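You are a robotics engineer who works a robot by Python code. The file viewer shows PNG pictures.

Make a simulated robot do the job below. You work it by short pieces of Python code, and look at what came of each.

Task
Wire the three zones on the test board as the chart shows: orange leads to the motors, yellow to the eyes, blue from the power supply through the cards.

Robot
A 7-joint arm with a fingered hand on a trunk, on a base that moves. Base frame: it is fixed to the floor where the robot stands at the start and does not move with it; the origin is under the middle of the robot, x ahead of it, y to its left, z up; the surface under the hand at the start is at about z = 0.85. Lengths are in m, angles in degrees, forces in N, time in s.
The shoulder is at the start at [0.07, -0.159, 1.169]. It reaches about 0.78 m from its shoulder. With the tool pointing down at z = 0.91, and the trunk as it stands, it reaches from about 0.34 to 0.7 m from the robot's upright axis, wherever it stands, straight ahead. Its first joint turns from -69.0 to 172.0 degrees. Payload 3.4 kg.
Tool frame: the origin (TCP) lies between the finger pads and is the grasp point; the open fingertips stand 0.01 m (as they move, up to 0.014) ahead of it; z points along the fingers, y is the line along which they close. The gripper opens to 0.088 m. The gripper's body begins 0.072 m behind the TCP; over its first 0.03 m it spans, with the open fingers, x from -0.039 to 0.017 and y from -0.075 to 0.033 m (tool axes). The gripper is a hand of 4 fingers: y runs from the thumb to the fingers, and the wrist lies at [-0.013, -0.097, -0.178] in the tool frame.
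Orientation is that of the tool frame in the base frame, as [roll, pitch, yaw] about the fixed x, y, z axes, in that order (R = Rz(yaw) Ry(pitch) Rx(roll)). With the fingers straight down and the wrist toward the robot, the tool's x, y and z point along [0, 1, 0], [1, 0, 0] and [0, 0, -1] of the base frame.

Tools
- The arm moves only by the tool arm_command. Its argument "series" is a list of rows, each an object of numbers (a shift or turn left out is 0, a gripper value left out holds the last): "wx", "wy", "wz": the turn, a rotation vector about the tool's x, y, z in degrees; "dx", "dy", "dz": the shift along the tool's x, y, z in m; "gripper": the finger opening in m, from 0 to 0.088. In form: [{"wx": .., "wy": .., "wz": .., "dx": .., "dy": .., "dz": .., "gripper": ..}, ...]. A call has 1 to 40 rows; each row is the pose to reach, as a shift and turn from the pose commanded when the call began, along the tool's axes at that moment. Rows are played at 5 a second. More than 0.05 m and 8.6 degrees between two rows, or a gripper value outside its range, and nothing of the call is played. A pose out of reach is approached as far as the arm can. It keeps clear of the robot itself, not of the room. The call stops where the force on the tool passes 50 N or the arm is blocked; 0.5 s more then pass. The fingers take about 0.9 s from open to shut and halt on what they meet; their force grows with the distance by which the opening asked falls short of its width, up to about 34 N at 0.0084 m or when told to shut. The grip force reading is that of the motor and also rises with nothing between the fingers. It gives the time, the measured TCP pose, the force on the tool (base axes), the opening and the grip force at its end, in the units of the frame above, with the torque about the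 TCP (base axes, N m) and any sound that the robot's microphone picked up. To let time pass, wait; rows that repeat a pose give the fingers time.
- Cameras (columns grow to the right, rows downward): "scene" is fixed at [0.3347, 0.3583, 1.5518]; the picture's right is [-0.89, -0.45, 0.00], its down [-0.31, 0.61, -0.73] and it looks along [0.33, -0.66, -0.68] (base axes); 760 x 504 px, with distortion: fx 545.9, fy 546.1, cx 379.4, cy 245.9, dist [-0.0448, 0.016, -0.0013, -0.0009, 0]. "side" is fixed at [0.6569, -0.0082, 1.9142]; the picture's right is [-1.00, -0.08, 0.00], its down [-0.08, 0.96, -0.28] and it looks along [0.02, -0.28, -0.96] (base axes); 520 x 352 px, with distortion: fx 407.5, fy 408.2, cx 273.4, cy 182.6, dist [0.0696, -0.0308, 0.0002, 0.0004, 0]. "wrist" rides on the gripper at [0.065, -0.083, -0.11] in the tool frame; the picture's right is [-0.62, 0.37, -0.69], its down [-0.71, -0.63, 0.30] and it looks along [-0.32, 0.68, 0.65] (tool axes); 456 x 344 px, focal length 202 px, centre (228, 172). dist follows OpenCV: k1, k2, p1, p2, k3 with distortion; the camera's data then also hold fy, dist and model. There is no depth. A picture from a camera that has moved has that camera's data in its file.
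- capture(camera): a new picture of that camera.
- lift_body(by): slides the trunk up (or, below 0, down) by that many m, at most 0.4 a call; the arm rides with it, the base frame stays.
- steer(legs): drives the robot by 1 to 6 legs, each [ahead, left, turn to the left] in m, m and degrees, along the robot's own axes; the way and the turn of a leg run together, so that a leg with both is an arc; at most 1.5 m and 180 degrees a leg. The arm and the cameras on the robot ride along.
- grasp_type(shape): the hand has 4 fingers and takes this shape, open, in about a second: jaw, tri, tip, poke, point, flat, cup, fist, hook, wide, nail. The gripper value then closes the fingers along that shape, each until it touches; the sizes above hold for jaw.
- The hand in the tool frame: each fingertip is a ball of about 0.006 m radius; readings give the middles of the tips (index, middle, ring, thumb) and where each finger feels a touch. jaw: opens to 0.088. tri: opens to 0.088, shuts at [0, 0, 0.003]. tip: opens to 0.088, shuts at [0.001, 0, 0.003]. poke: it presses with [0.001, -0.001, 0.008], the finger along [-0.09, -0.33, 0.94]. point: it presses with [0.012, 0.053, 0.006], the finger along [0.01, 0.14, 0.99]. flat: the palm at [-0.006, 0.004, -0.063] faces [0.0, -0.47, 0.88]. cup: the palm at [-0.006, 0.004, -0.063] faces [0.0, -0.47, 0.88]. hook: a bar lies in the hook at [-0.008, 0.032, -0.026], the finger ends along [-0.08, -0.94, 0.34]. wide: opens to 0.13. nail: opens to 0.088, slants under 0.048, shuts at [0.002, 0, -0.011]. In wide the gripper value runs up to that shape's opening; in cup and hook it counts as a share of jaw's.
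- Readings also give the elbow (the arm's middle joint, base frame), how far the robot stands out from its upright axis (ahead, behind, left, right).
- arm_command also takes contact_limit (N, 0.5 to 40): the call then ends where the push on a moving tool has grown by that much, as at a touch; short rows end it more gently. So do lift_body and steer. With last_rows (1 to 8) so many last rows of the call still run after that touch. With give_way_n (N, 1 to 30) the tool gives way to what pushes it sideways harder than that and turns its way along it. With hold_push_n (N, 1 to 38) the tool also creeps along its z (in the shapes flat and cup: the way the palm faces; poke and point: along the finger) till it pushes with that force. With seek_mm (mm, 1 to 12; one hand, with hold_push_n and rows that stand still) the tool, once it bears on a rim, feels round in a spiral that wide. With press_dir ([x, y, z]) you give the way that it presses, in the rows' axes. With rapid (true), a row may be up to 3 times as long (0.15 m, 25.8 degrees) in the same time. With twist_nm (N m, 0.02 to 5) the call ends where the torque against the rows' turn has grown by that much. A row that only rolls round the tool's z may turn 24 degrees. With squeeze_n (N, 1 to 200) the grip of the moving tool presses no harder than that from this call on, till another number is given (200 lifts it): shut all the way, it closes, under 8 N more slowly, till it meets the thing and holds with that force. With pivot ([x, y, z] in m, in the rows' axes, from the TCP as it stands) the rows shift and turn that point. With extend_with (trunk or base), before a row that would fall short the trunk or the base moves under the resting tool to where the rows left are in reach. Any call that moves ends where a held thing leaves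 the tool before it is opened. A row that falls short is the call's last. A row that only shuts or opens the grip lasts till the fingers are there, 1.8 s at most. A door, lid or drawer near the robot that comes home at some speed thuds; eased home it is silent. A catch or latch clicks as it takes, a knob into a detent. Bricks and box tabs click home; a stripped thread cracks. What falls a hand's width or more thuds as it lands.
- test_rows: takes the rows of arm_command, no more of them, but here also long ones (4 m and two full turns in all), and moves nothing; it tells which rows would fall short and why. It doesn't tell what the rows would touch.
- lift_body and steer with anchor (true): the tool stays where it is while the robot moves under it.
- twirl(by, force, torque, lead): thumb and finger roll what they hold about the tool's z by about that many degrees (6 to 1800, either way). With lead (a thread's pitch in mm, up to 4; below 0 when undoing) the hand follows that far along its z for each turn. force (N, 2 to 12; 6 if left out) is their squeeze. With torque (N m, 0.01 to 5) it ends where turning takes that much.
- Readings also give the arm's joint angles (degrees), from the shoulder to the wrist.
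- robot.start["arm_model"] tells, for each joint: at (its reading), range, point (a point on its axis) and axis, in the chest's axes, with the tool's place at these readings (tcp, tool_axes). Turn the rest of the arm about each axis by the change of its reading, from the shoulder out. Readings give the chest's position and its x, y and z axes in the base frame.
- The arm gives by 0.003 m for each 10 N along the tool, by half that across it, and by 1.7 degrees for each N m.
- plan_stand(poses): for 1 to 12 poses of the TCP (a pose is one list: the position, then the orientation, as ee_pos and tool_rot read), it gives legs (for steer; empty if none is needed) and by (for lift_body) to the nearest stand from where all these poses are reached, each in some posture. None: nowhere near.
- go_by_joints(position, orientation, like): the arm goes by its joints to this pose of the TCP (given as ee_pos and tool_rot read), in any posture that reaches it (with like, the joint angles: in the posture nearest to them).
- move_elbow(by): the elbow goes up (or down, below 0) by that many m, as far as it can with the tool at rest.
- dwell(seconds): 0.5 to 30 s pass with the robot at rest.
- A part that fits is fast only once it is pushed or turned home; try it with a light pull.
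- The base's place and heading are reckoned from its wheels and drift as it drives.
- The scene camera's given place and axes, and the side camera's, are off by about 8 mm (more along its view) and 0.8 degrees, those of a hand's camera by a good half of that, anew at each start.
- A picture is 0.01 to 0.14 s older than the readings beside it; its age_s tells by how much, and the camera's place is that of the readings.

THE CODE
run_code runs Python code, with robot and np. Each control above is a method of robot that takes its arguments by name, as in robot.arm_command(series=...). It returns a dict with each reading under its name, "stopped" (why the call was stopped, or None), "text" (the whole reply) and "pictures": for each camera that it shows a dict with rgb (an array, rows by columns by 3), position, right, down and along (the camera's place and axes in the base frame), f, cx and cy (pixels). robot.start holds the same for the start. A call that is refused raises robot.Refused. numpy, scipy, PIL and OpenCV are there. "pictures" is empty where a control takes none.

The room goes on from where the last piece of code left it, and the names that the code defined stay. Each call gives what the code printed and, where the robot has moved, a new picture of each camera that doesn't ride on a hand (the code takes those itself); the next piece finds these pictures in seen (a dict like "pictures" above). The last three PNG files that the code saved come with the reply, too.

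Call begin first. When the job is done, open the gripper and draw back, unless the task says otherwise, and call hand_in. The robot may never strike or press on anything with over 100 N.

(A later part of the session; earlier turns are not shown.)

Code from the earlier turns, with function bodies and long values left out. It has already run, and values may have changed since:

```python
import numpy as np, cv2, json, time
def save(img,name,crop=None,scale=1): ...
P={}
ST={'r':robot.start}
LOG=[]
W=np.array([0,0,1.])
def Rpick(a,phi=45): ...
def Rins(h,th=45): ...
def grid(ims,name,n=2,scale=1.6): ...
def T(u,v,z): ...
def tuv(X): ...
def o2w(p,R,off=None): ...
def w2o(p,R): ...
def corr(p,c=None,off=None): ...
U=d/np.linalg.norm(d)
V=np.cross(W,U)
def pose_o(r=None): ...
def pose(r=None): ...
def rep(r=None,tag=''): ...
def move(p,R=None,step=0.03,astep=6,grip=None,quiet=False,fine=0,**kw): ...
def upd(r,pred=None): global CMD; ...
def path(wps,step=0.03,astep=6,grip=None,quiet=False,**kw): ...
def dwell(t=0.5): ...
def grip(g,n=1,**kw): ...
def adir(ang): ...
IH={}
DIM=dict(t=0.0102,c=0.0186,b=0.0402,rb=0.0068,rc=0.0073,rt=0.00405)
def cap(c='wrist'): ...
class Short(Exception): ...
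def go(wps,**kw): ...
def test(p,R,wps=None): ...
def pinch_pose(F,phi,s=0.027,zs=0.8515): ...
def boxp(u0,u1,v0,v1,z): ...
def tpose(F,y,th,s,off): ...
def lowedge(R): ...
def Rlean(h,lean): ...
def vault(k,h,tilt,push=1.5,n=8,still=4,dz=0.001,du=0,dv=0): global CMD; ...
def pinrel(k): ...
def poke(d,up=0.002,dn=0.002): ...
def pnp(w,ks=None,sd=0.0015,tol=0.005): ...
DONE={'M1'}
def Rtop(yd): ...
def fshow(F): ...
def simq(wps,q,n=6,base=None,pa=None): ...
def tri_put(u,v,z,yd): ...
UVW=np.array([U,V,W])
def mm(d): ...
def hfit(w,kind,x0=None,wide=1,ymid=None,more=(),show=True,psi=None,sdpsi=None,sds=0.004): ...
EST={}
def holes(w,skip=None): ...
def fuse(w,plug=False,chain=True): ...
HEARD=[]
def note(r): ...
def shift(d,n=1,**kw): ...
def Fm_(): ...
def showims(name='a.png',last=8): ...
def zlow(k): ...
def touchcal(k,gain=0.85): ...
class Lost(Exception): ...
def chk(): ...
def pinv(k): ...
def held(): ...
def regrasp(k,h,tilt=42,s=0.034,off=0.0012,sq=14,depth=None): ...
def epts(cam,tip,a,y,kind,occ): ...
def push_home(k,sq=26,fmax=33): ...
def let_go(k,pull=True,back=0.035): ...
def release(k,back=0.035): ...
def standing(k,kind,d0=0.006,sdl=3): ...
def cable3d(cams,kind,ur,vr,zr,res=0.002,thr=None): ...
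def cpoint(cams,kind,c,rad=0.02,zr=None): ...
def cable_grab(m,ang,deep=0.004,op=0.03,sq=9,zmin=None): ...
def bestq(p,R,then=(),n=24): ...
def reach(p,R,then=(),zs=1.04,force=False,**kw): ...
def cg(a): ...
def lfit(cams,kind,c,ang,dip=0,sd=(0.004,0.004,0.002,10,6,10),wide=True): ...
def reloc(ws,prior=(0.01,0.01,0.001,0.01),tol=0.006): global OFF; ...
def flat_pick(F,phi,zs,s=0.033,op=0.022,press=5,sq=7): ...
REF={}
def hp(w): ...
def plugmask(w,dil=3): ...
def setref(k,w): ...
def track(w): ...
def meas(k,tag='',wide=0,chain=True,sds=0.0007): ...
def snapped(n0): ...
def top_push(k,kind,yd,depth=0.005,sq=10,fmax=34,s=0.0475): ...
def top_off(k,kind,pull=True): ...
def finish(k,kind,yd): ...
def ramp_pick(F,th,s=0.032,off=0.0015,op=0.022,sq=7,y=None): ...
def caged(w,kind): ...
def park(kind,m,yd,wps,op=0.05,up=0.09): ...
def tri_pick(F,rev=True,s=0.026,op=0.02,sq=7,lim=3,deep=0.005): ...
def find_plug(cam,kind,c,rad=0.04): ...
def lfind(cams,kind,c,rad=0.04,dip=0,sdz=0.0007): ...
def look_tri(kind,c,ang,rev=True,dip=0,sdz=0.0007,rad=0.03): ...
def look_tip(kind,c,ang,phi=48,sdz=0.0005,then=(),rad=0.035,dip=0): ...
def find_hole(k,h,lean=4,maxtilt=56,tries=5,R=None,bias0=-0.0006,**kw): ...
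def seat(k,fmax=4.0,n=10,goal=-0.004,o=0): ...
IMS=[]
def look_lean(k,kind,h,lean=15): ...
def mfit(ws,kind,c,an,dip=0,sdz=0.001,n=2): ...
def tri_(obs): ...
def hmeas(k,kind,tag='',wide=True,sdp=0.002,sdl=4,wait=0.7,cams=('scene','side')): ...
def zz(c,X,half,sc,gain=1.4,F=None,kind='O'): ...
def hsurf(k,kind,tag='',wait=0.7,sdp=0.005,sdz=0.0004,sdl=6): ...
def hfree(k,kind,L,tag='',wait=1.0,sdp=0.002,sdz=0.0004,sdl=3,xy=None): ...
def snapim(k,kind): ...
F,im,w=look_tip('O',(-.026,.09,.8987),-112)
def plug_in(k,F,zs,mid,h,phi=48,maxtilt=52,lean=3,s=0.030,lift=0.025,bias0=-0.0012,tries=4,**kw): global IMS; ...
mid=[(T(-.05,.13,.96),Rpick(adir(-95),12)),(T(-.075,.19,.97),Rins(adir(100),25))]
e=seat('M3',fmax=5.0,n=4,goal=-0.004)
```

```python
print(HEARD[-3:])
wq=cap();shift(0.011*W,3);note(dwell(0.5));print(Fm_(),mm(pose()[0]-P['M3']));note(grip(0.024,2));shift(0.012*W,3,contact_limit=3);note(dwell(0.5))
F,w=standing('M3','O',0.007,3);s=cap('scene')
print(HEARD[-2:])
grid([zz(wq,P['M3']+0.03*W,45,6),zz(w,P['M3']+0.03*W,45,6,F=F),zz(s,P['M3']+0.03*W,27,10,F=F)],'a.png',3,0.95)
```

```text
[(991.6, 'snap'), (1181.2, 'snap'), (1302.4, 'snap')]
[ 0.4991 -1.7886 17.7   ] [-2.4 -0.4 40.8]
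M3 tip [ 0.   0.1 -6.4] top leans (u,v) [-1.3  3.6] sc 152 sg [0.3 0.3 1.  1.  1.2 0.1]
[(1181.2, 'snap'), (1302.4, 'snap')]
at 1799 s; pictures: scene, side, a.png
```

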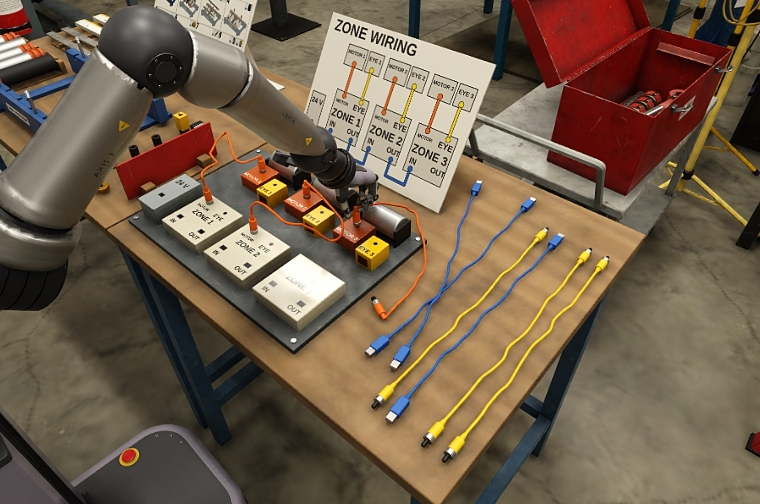

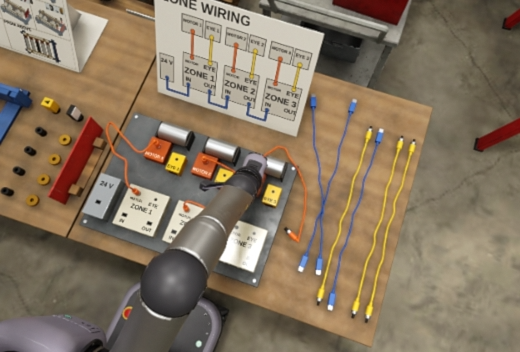

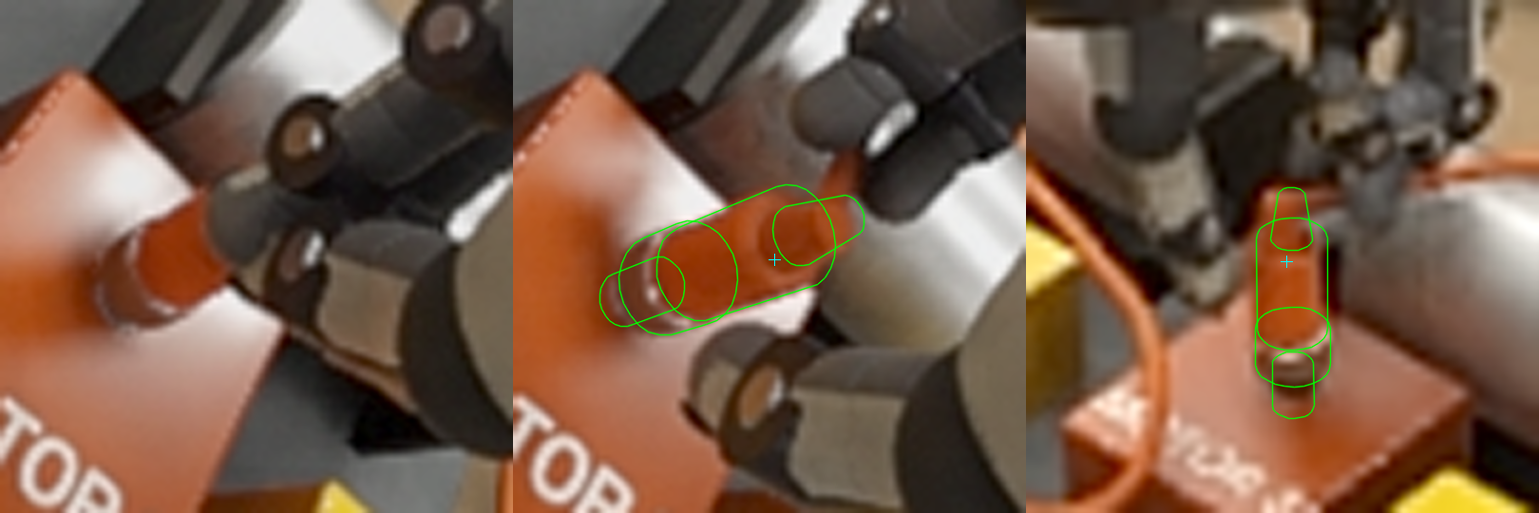

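```python
print([k for k in ST['r'].keys()])
def tq(k):
    r=ST['r'];key=[x for x in r if 'torque' in x][0];t=np.array(r[key]);f=np.array(r['contact_force']);p=pose_o()[0];Pk=w2o(P[k],np.eye(3))[0]
    return UVW@(t+np.cross(p-Pk,f))
k='M3';n0=len(HEARD)
w=fuse(cap(),chain=False);g=P[k]+(0.0475-0.0064+0.003)*W+0.001*V+0.001*U
shift((g-w['tool'][0])*0.95,4,contact_limit=3);note(dwell(0.5));w=fuse(cap());print(mm(g-w['tool'][0]),np.round(tq(k),3))
note(grip(0.0,2,squeeze_n=10))
def pst(k): print('  z %.1f'%((pose()[0][2]-P[k][2])*1e3),mm(pose()[0]-P[k])[:2],np.round(Fm_(),1),'M',np.round(tq(k)*1e3),ST['r']['gripper_force'],[None if t is None else list(np.round(np.array(t)*1e3).astype(int)) for t in ST['r'].get('touch',[])])
for i in range(4):
    note(dwell(0.5));pst(k)
    if snapped(n0): break
    shift(-0.0028*W,2)
note(dwell(0.5));pst(k);print(ST['r']['fingertips'])
w=cap();s=cap('scene');grid([zz(w,P['M3']+0.03*W,45,6),zz(s,P['M3']+0.03*W,27,10)],'a.png',2,1.1)
```

```text
['stopped', 'text', 'time_s', 'ee_pos', 'tool_rot', 'contact_force', 'mean force', 'torque', 'gripper_width', 'gripper_force', 'shape', 'fingertips', 'joint angles', 'elbow', 'trunk travel left (down, up)', 'robot x, y, heading', 'stands out', 'chest position', 'chest axes', 'pictures']
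[ 1.3  0.2 -0.2] [0.006 0.011 0.011]
  z 44.7 [-0.4  1.8] [-0.2 -2.5 -0.4] M [82. 28.  1.] 10.4 [None, None, None, [np.int64(0), np.int64(-1), np.int64(3)]]
  z 42.8 [0.8 0.9] [-0.3 -2.3  2. ] M [64. 34.  8.] 10.2 []
  z 41.5 [ 1.7 -0.8] [-0.6 -2.4  4.3] M [108. -18. -14.] 10.4 []
  z 41.2 [ 0.8 -0.1] [-0.7 -2.4  7.7] M [ 56. -48.  18.] 9.7 [[np.int64(3), np.int64(-3), np.int64(3)], None, None, None]
  z 40.9 [ 0.3 -0.2] [ 0.7 -2.8 11.1] M [ 88.  54. -11.] 9.7 [[np.int64(3), np.int64(-3), np.int64(2)], None, None, [np.int64(-2), np.int64(-3), np.int64(5)]]
[[0.0063, -0.0046, 0.0008], [-0.0079, -0.0017, 0.0011], [-0.0211, -0.0028, -0.0549], [-0.0008, -0.0031, 0.001]]
at 1808 s; pictures: scene, side, a.png
```

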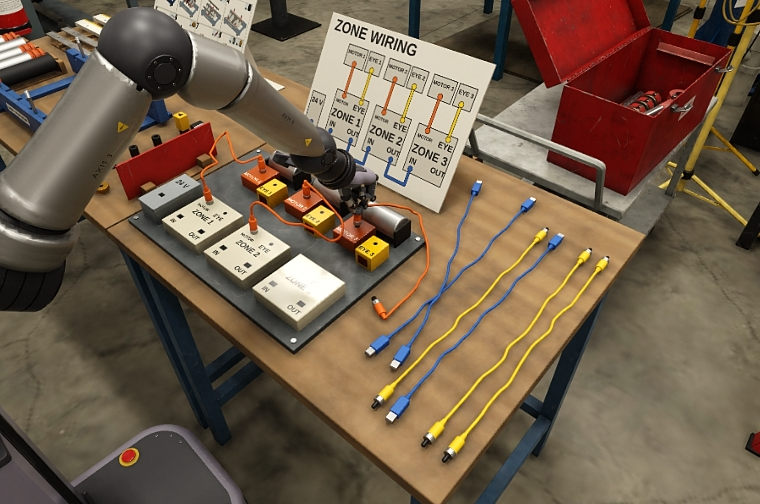

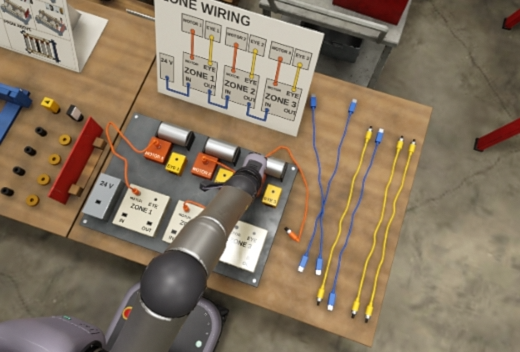

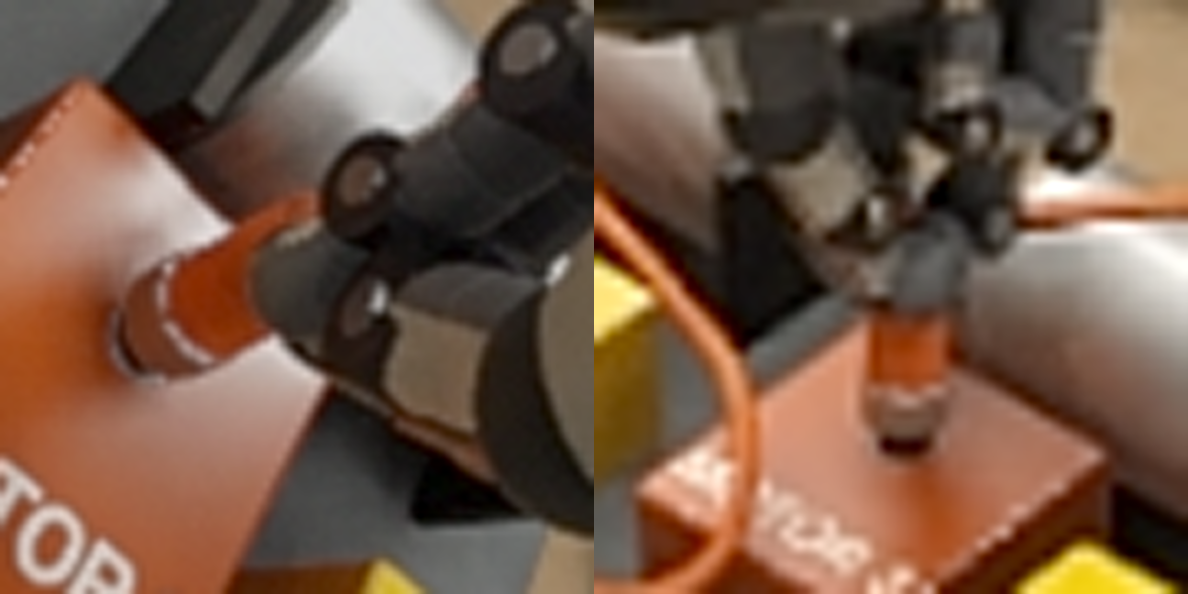

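```python
def pst(k): print('  z %.1f'%((pose()[0][2]-P[k][2])*1e3),mm(pose()[0]-P[k])[:2],np.round(Fm_(),1),'M',np.round(tq(k)*1e3),ST['r']['gripper_force'],'tips y',[round(t[1]*1e3,1) for t in ST['r']['fingertips']],[None if t is None else [round(x*1e3) for x in t] for t in ST['r'].get('touch',[])])
for i in range(9):
    f=Fm_();lat=np.linalg.norm(f[:2])
    d=np.clip(UVW.T@(f*[1,1,0])*0.0006,-0.0015,0.0015)
    shift(d-(0.0025 if lat<1.6 and f[2]<26 else 0)*W,2);note(dwell(0.6));pst(k)
    if snapped(n0): DONE.add(k);print('SNAP');break
```

```text
z 39.2 [-0.7 -1.3] [ 0.8 -3.4 12.5] M [92. 74.  4.] 10.4 tips y [-4.0, -0.1, -2.8, -1.7] [[3, -1, 3], None, None, [-2, -3, 5]]
  z 39.9 [ 1.3 -2.4] [-0.1 -2.8  9.8] M [ 33. -20.  15.] 5.6 tips y [-4.0, -1.0, -3.6, -1.7] [[4, -1, 2], None, None, [-1, -1, 3]]
  z 35.3 [ 1.7 -3.2] [ 1.8 -3.5  3.3] M [ 73.  50. -27.] 10.3 tips y [-4.9, -2.2, -2.6, -1.5] [None, [-4, 1, 3], None, [-2, -2, 3]]
  z 34.8 [ 1.8 -5.7] [ 1.2 -1.6  2.5] M [ 75.  63. -20.] 10.6 tips y [-4.9, -2.2, -2.6, -1.5] []
  z 34.6 [ 3.3 -8.4] [ 0.7 -1.6  1.7] M [119.  68.  -2.] 8.3 tips y [-3.2, -0.3, -3.0, -1.0] [[7, 10, -10], [-2, 12, 0], None, None]
  z 33.8 [ 3.8 -5. ] [ 0.4 -1.5  1.3] M [ 94. -10. -23.] 6.5 tips y [-4.3, -0.8, -3.2, -0.9] [None, [-2, 10, -2], None, None]
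  z 32.6 [ 3.9 -5.9] [ 2.1 -2.1  1.5] M [ 27.  37. -40.] 10.3 tips y [-4.7, -1.0, -3.0, -0.9] [None, [-1, 12, -3], None, None]
  z 30.8 [ 4.5 -7.5] [-0.1 -2.   1.1] M [ 84.  10. -27.] 10.5 tips y [-3.3, 0.0, -3.5, 0.5] [None, [-1, 12, -3], None, None]
  z 31.8 [ 5.3 -8.6] [ 0.4 -2.   0.8] M [73. -1. -9.] 10.0 tips y [-2.4, -0.7, -3.1, -0.3] [[8, 13, -13], [0, 14, -3], None, None]
at 1821 s; pictures: scene, side
```

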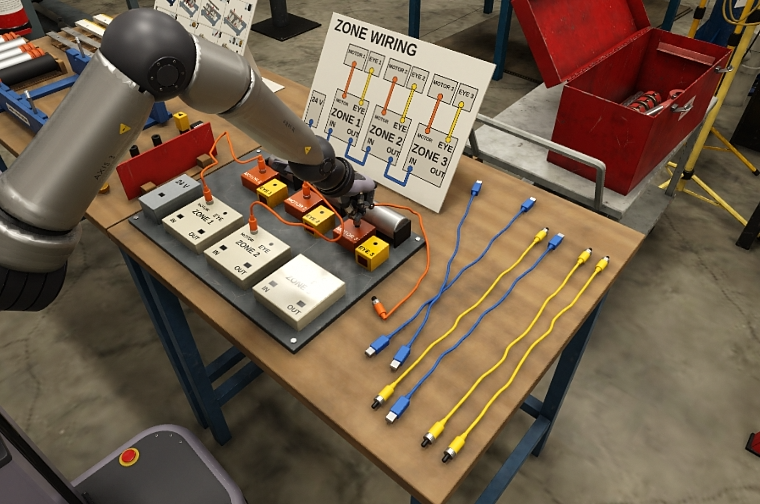

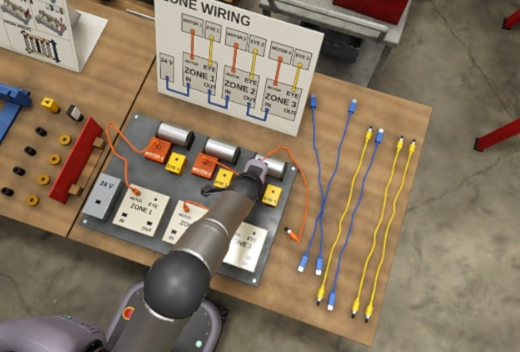

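```python
wq=cap();shift(-0.002*V+0.006*W,2);shift(0.03*W,5);note(dwell(0.5));note(grip(0.024,2));note(dwell(0.5))
F,w=standing('M3','O',0.007,3);s=cap('scene')
print(HEARD[-2:])
grid([zz(wq,P['M3']+0.03*W,45,6),zz(w,P['M3']+0.03*W,45,6,F=F),zz(s,P['M3']+0.03*W,27,10,F=F)],'a.png',3,0.95)
```

```text
M3 tip [-0.1  0.1 -6.5] top leans (u,v) [-4.   5.2] sc 146 sg [0.3 0.3 1.1 0.8 1.3 0.1]
[(1181.2, 'snap'), (1302.4, 'snap')]
at 1826 s; pictures: scene, side, a.png
```

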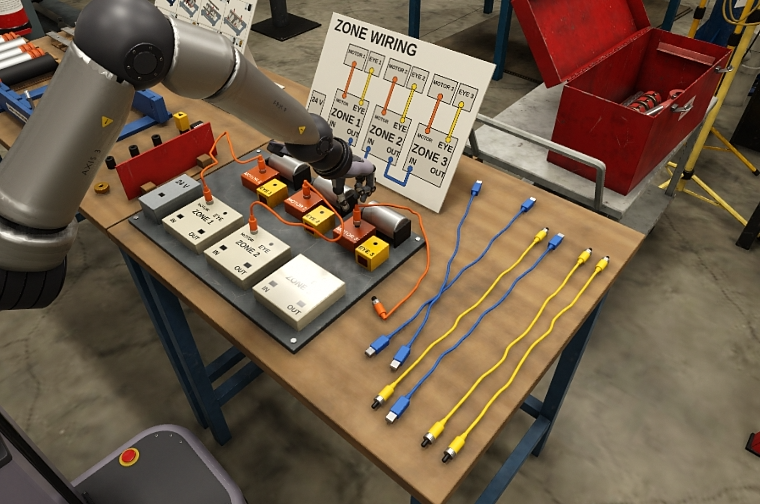

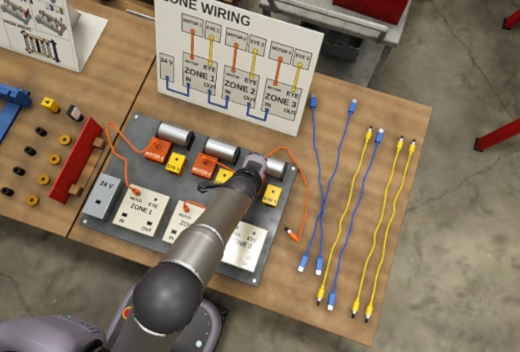

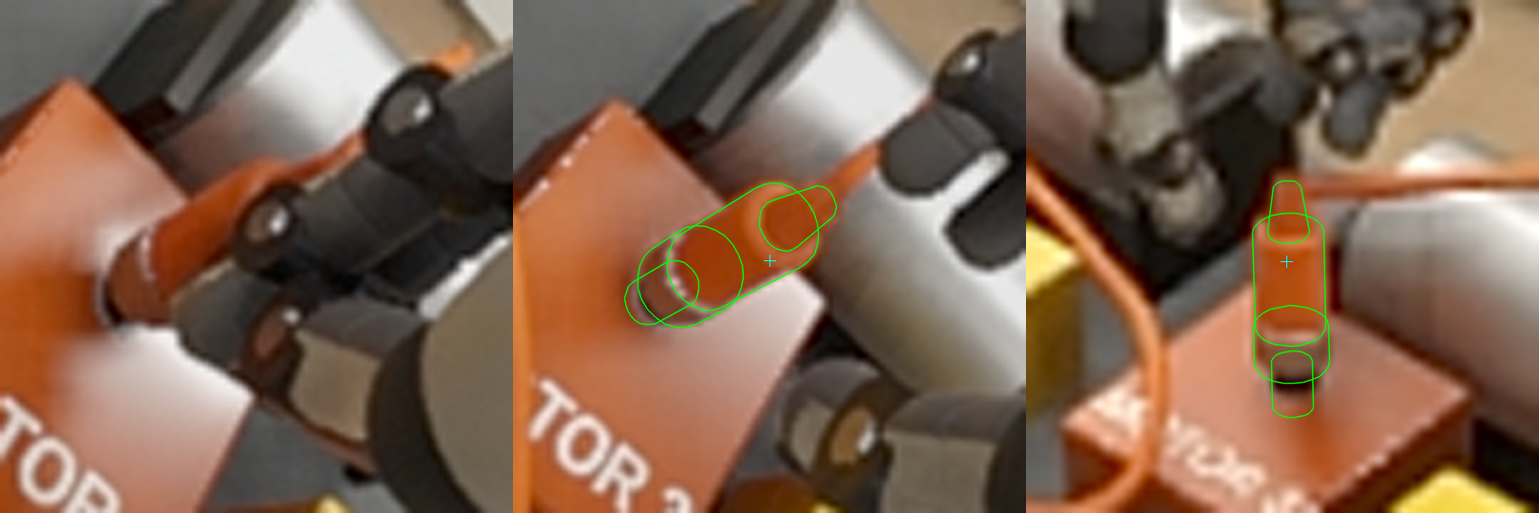

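```python
k='M3';R=Rtop(163);g=P[k]+(0.033-0.0065+0.003)*W
top_=-F['a']*0.0265*[1,1,0]
go([(g+0.045*W+top_,R)],quiet=True,grip=0.024);note(dwell(0.5));w=fuse(cap(),chain=False)
shift((g+top_-w['tool'][0])*[1,1,0]*0.9-0.02*W,2);r=shift(-(EST['p']-g)[2]*W,6,contact_limit=3)
note(dwell(0.5));w=fuse(cap());e=g+top_-w['tool'][0];print(mm(e),r['stopped']);pst(k)
if np.linalg.norm(e)>0.001: shift(e*0.85);note(dwell(0.5))
w1=cap();n0=len(HEARD);note(grip(0.0,2,squeeze_n=10));note(dwell(0.6));pst(k)
w2=cap();grid([zz(w1,P[k]+0.03*W,45,6),zz(w2,P[k]+0.03*W,45,6)],'a.png',2,1.1)
```

```text
[-0.2 -0.7 -0.3] None
  z 29.7 [-2.1  4. ] [-0.2 -0.1  0.4] M [ 32.  -4. -11.] 0.1 tips y [17.6, 18.3, -5.6, -17.5] []
  z 29.9 [-1.8  3.8] [ 0.2 -0.5  0.3] M [-10.   3.   8.] 8.8 tips y [7.8, 10.0, -4.9, -10.7] [[5, 4, 3], [-5, 5, 2], None, [0, -8, 3]]
at 1835 s; pictures: scene, side, a.png
```

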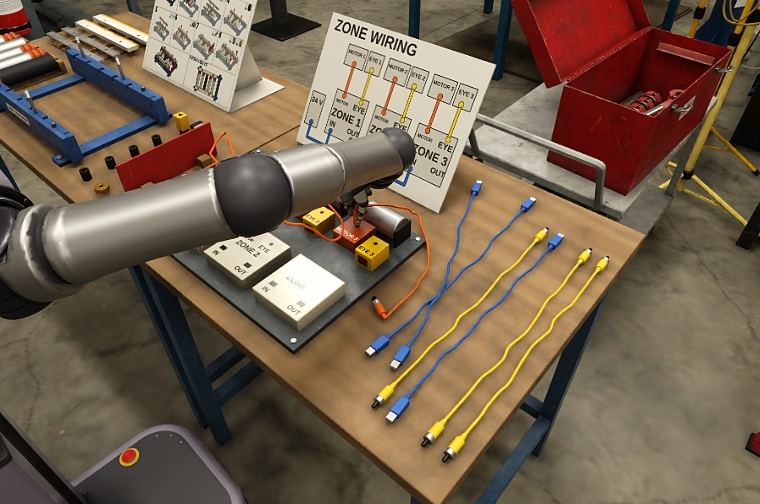

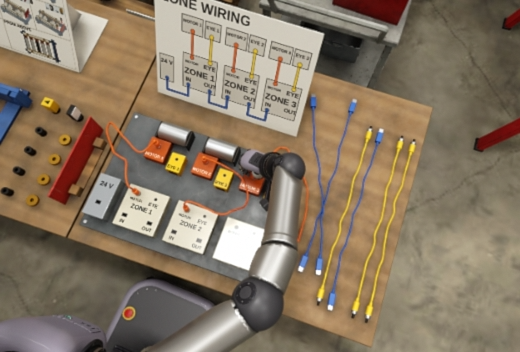

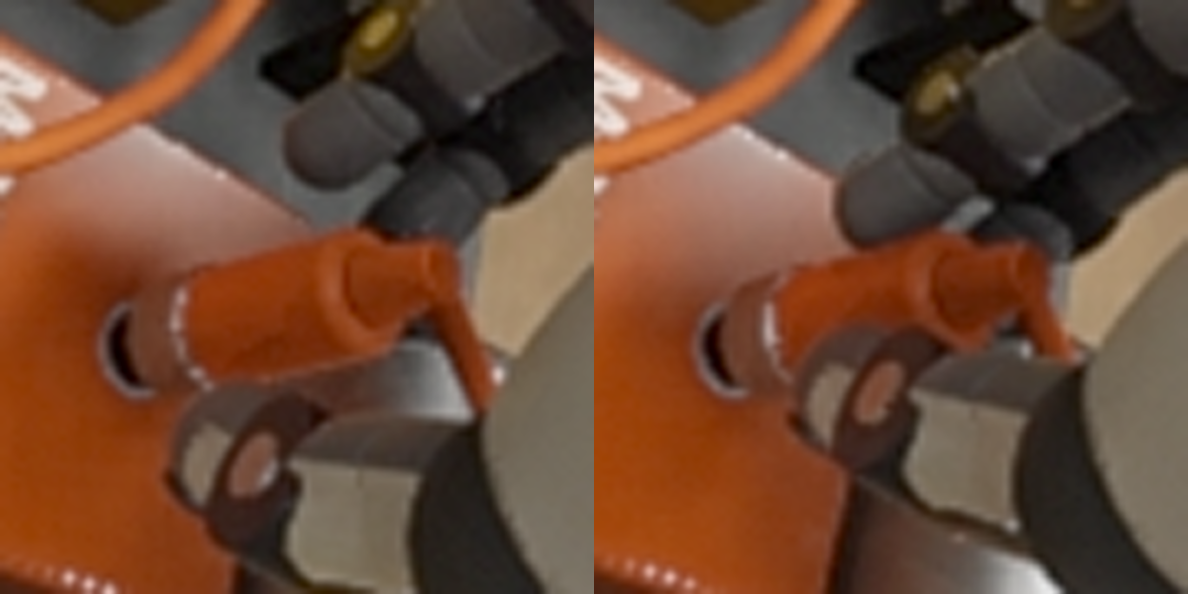

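```python
shift(-top_*0.9,2);note(dwell(0.6));pst(k)
note(grip(0.0,2,squeeze_n=22));note(dwell(0.6));pst(k)
for i in range(12):
    f=Fm_();lat=np.linalg.norm(f[:2])
    d=np.clip(UVW.T@(f*[1,1,0])*0.0003,-0.001,0.001)
    shift(d-(0.0025 if lat<2.5 else 0.0005)*W,2);note(dwell(0.6));pst(k)
    if snapped(n0): DONE.add(k);print('SNAP');break
    if Fm_()[2]>30 or pose()[0][2]-P[k][2]<0.017 or not held(): break
w2=cap();grid([zz(w2,P[k]+0.03*W,45,6)],'a.png',1,1.1)
```

```text
z 29.3 [-0.3  2.2] [-0.4  0.9  0. ] M [-27. -10.  20.] 9.6 tips y [6.3, 9.4, -3.4, -10.7] [[5, 5, 3], [-7, 6, 3], None, [0, -6, 1]]
  z 31.5 [-1.7  0.9] [-1.1 -1.   2. ] M [18. 33. 31.] 22.0 tips y [9.2, 3.0, -3.4, 1.7] [[9, 10, 6], [-7, 9, 4], None, [4, 5, 0]]
  z 29.2 [-1.9 -1.8] [-2.8 -2.3  4.9] M [-14.  24. -30.] 21.9 tips y [8.4, 2.1, -3.4, 2.9] [[7, 12, 6], [-5, 16, -5], None, [2, 5, 0]]
  z 28.9 [-2.4 -2.1] [-1.4 -2.3  6.2] M [-12.  33.   2.] 21.8 tips y [8.4, 2.0, -3.4, 2.9] [[7, 11, 8], [-6, 16, -4], None, [3, 5, 1]]
  z 25.5 [-0.3 -0.1] [-0.1 -0.9  4.2] M [-15.  18.   0.] 5.5 tips y [-0.1, -3.1, -3.8, 6.4] []
at 1842 s; pictures: scene, side, a.png
```

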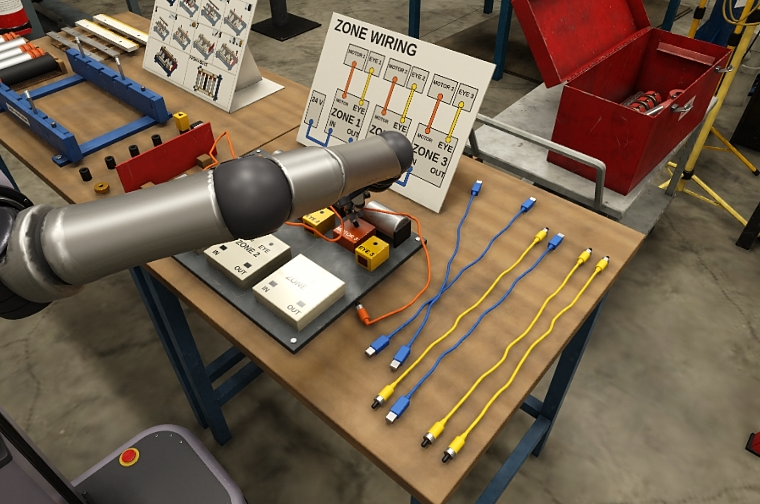

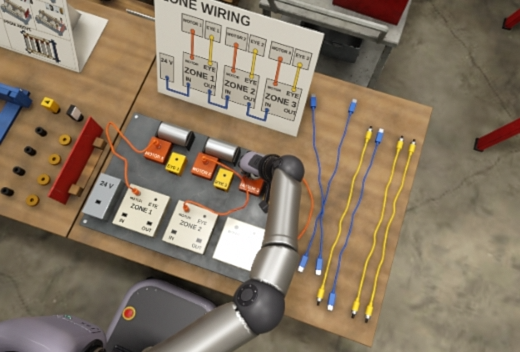

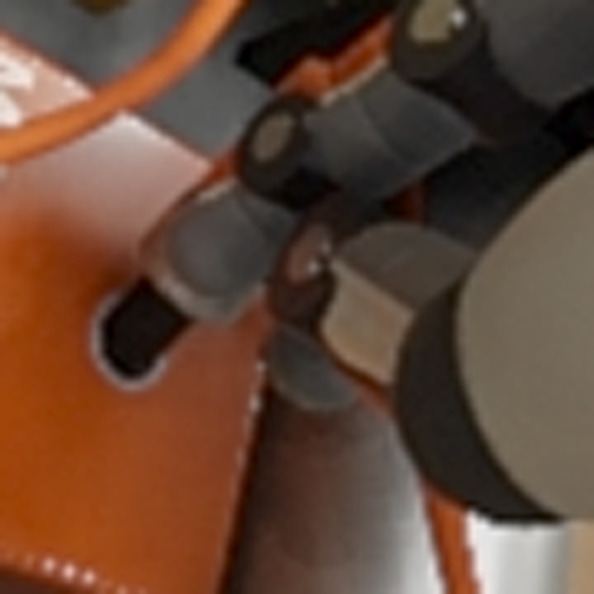

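```python
w=fuse(cap(),chain=False);s=cap('scene');sd=cap('side');pst(k);print(ST['r']['fingertips'],HEARD[-1])
grid([zz(w,P[k]+0.03*W,60,5),zz(s,P[k]+0.03*W,30,10),zz(sd,P[k]+0.03*W,25,12)],'a.png',3,0.85)
```

```text
z 25.5 [-0.3 -0.1] [-0.1 -0.9  4.2] M [-15.  18.   0.] 5.5 tips y [-0.1, -3.1, -3.8, 6.4] []
[[0.0074, -0.0001, 0.0034], [-0.0078, -0.0031, -0.0005], [-0.0224, -0.0038, -0.0546], [0.0009, 0.0064, -0.0028]] (1302.4, 'snap')
at 1845 s; pictures: a.png
```

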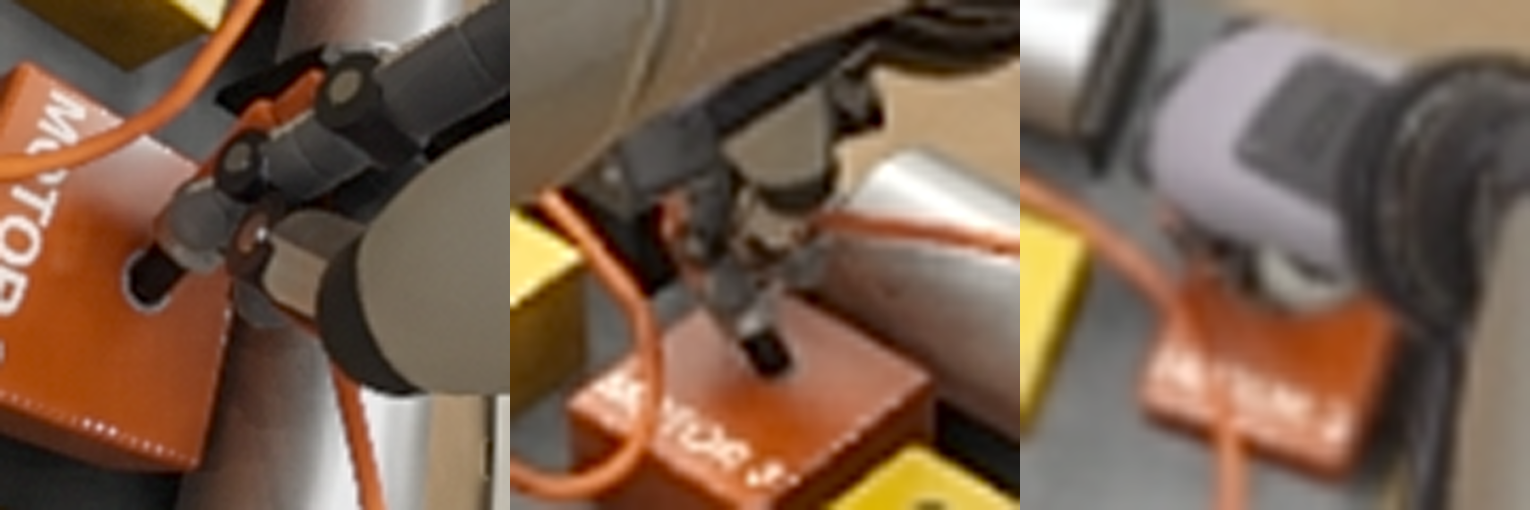

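```python
ims=[]
for L_ in LOG:
    if L_['cam']!='wrist': continue
    c=corr(L_);p,R=c['tool']
    if R[2,2]>-0.98: continue
    for kk in ['M1','Z1M','M2','Z2M','M3']:
        d=p-P[kk]
        tt=np.array(L_['tips'])
        if np.linalg.norm(d[:2])<0.008 and 0.028<d[2]<0.05 and tt[0,1]-tt[3,1]<0.024:
            print(L_['id'],kk,mm(d),np.round(tt[[0,1,3]]*1e3,1).tolist());ims.append(zz(c,P[kk]+0.03*W,40,3))
grid(ims[-18:],'a.png',6,1)
```

```text
426 M2 [-0.1  0.9 42.4] [[6.6, 1.1, 2.3], [-7.2, 6.0, 4.3], [0.8, -6.9, 2.1]]
427 M2 [-1.7  0.4 38.3] [[6.6, 1.1, 2.3], [-6.9, 5.7, 2.8], [1.7, -6.2, 2.3]]
463 Z2M [-0.8  1.2 43.2] [[6.6, -5.6, 1.5], [-7.0, -2.1, 0.5], [-1.2, -2.6, 1.6]]
464 Z2M [-0.3 -0.3 36.6] [[6.1, -5.8, 1.2], [-7.6, -2.6, 1.2], [-1.2, -2.6, 1.6]]
693 M3 [-1.4  0.8 43.1] [[7.3, -3.3, 2.1], [-7.3, -2.7, 2.4], [1.5, -4.7, 2.3]]
694 M3 [-1.6 -0.4 40.4] [[8.2, -3.9, 1.2], [-7.3, -2.7, 2.4], [-0.2, -3.7, 1.6]]
695 M3 [-1.6 -0.4 40.4] [[8.2, -3.9, 1.2], [-7.3, -2.7, 2.4], [-0.2, -3.7, 1.6]]
700 M3 [ 0.2  0.3 39.9] [[6.3, -4.6, 0.8], [-7.9, -1.7, 1.1], [-0.8, -3.1, 1.0]]
708 M3 [-0.8  3.9 30.1] [[6.9, 7.8, 2.7], [-6.2, 10.0, 3.0], [0.2, -10.7, 2.8]]
at 1845 s; pictures: a.png
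```

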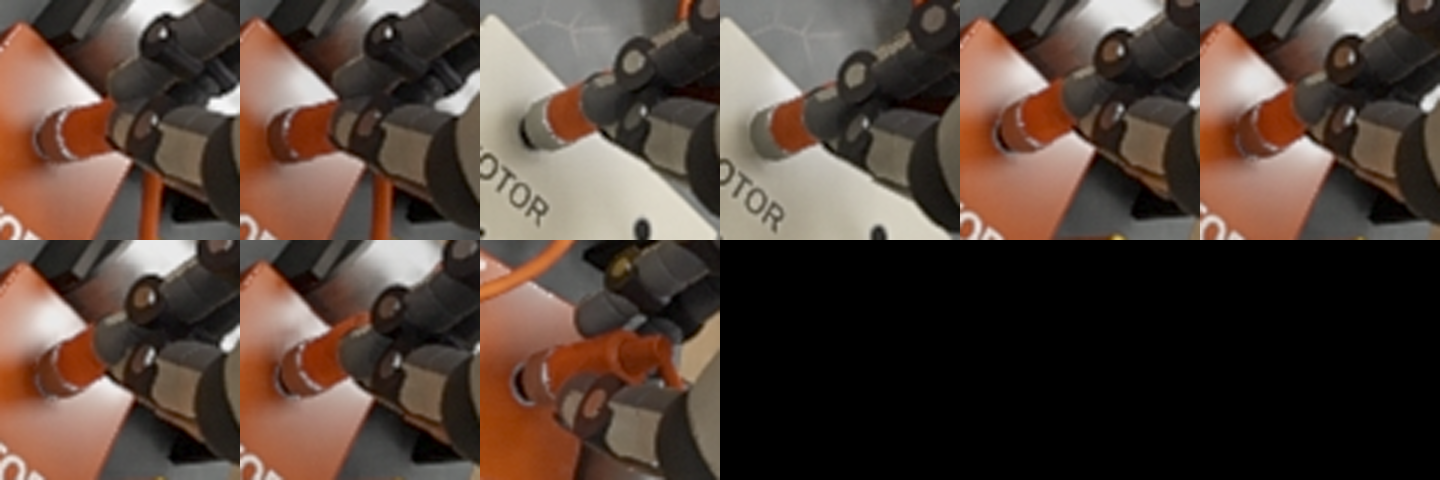

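```python
note(robot.arm_command(series=[dict(dz=0)],squeeze_n=8))
shift(0.012*W+0.006*U,4);w1=cap();shift(0.035*W+0.005*U,7);note(dwell(1.0));w=fuse(cap(),chain=False);s=cap('scene');pst(k)
grid([zz(w1,P[k]+0.04*W,60,5),zz(w,P[k]+0.05*W,60,5),zz(s,P[k]+0.05*W,30,10)],'a.png',3,0.85)
```

```text
z 72.4 [10.9  0.9] [ 0.   0.3 -0.1] M [-18.  11.  -8.] 5.0 tips y [0.2, -3.9, -4.0, 3.9] []
at 1854 s; pictures: scene, side, a.png
```

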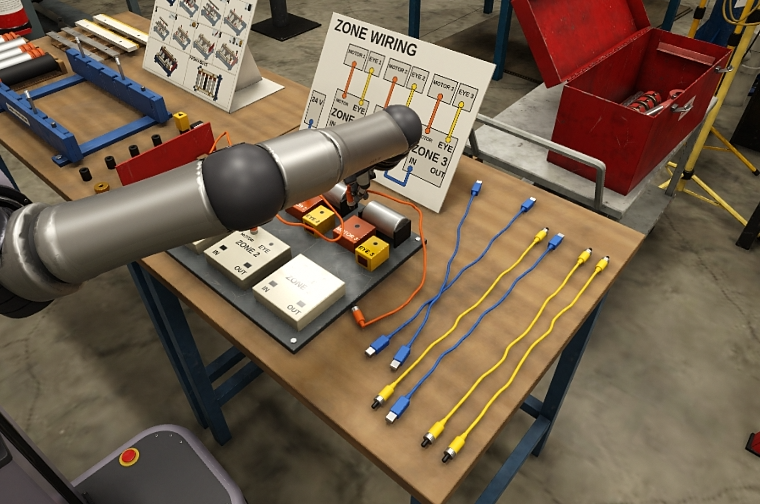

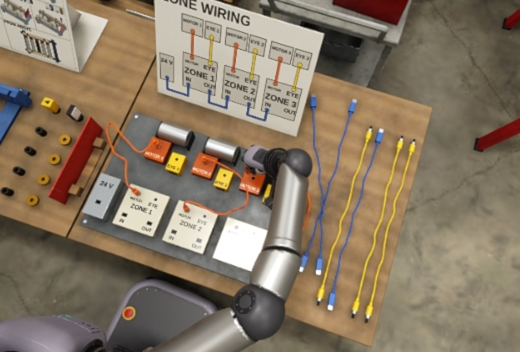

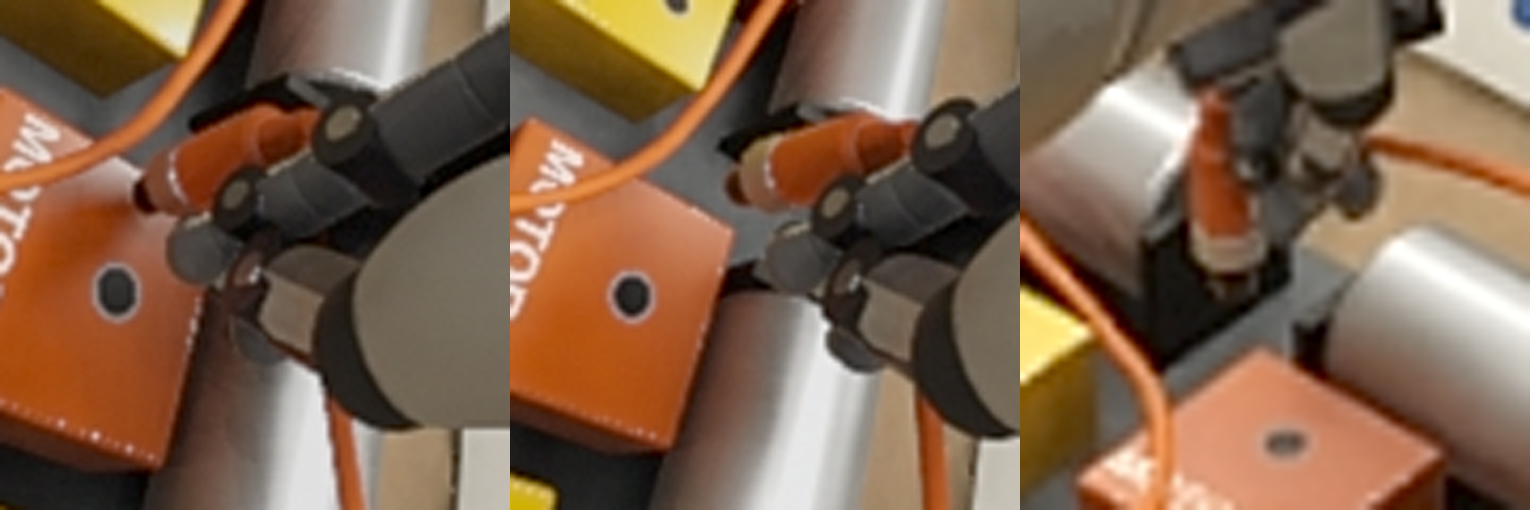

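```python
R=Rtop(178)
go([(T(-.06,.2,.98),Rtop(168)),(T(-.03,.06,.965),R),(T(-.03,.05,.935),R)],step=0.02,quiet=True);dwell(0.8);ims=[]
def shot(X):
    w=cap();s=cap('scene');ims.append(np.vstack([zz(w,X,60,3),zz(s,X,36,5)]))
shot(T(-.05,.07,.905))
r=path([(T(-.03,.055,.915),R),(T(-.03,.075,.907),R),(T(-.03,.095,.904),R)],step=0.005,contact_limit=3,quiet=True);dwell(0.5);rep(r);shot(T(-.05,.07,.905))
grid(ims,'a.png',len(ims),1.3)
```

```text
Traceback (most recent call last):
  File "code219", line 2, in <module>
    go([(T(-.06,.2,.98),Rtop(168)),(T(-.03,.06,.965),R),(T(-.03,.05,.935),R)],step=0.02,quiet=True);dwell(0.8);ims=[]
    ~~^^^^^^^^^^^^^^^^^^^^^^^^^^^^^^^^^^^^^^^^^^^^^^^^^^^^^^^^^^^^^^^^^^^^^^^^^^^^^^^^^^^^^^^^^^^^^
  File "code52", line 20, in go
    if r['stopped'] and 'contact_limit' not in kw: raise Short(r['stopped'])
                                                   ^^^^^^^^^^^^^^^^^^^^^^^^^
Short: stopped in row 13: the held thing left the tool; the commanded pose is now the measured one
at 1857 s; pictures: scene, side
```

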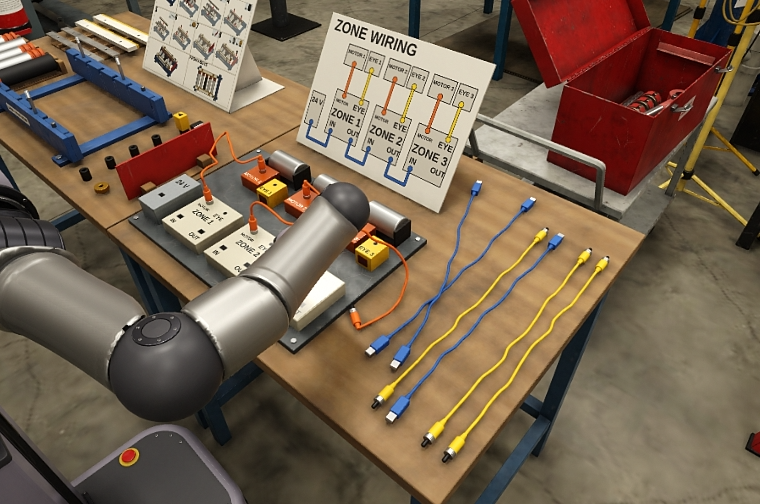

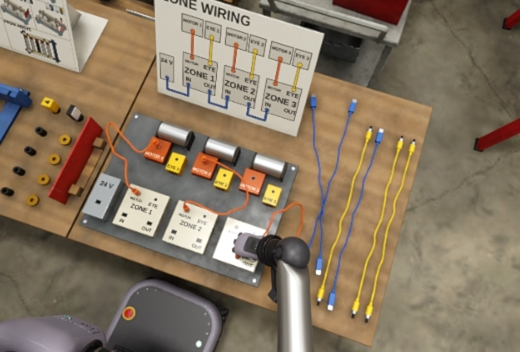

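```python
rep();note(dwell(0.5));w=fuse(cap(),chain=False);print(HEARD[-2:],ST['r']['fingertips']);save(w['rgb'],'a.png',None,2)
```

```text
t 1857.4 uvz [-0.03    0.0497  0.9441] Fuvw [-0.2 -0.  -0.5] w 0.0002 gf 7.5 q [143  82  31 109 -50 -70 -77] STOP: stopped in row 13: the held thing left the tool; the commanded pose is now the measured one {'stopped in row 13': 'the held thing left the tool; the commanded pose is now the measured one'}
[(1181.2, 'snap'), (1302.4, 'snap')] [[0.0078, 0.0001, 0.0032], [-0.0082, -0.0054, -0.0005], [-0.021, -0.0037, -0.055], [0.0005, 0.0035, -0.0008]]
at 1861 s; pictures: scene, side, a.png
```

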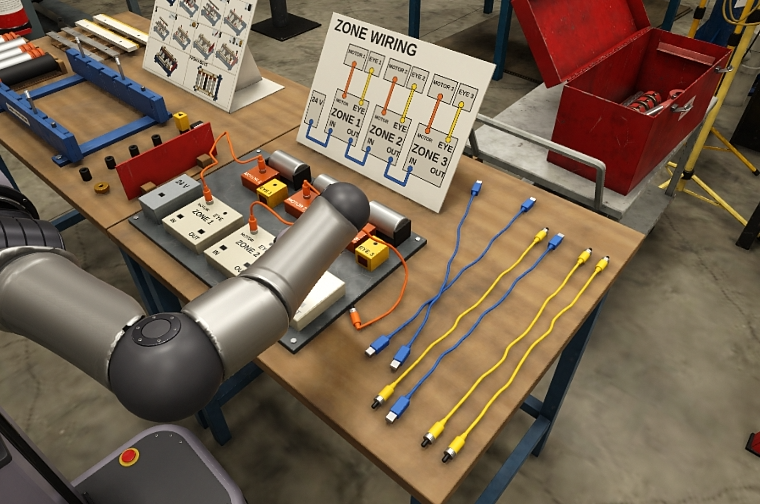

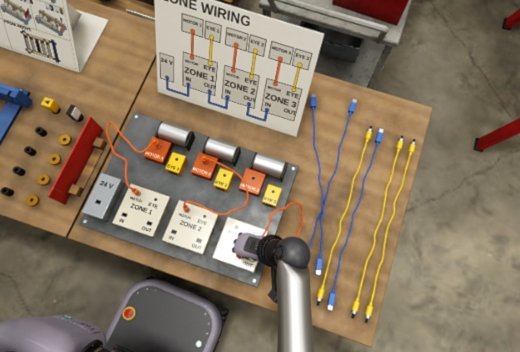

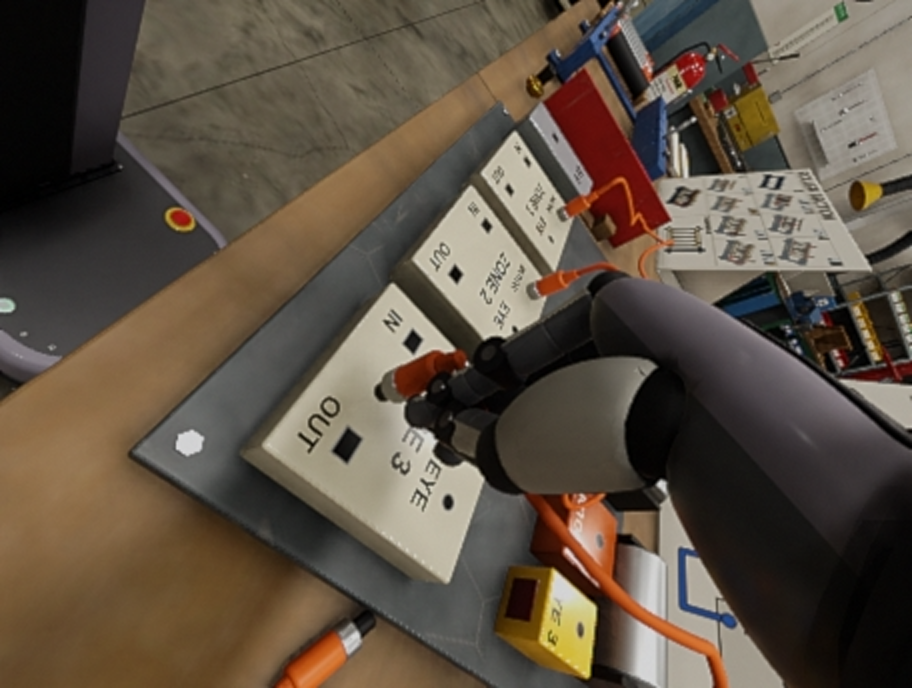

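```python
print('elbow',tuv(o2w(np.array(ST['r']['elbow']),np.eye(3))[0]))
ims=[]
def shot(X):
    w=cap();s=cap('scene');ims.append(np.vstack([zz(w,X,60,3),zz(s,X,36,5)]))
R=Rtop(178)
for p in [T(-.03,.065,.93),T(-.03,.082,.915),T(-.03,.095,.904)]:
    r=path([(p,R)],step=0.005,contact_limit=3,quiet=True);dwell(0.5);rep(r);shot(T(-.05,.07,.905))
grid(ims,'a.png',len(ims),1.3)
```

```text
elbow [ 0.1358 -0.2214  1.1682]
 t 1862.9 uvz [-0.0299  0.0653  0.932 ] Fuvw [-1.1 -0.1  0. ] w 0.0002 gf 7.8 q [138  76  31 105 -46 -66 -82]   {}
 t 1865.1 uvz [-0.0312  0.0822  0.9158] Fuvw [ 0.4 -0.   0.1] w 0.0002 gf 7.8 q [132  71  32 100 -41 -63 -86]   {}
 t 1867.1 uvz [-0.0294  0.0958  0.903 ] Fuvw [0.5 0.2 0.9] w 0.0002 gf 7.8 q [127  68  33  97 -38 -61 -89]   {}
at 1868 s; pictures: scene, side, a.png
```

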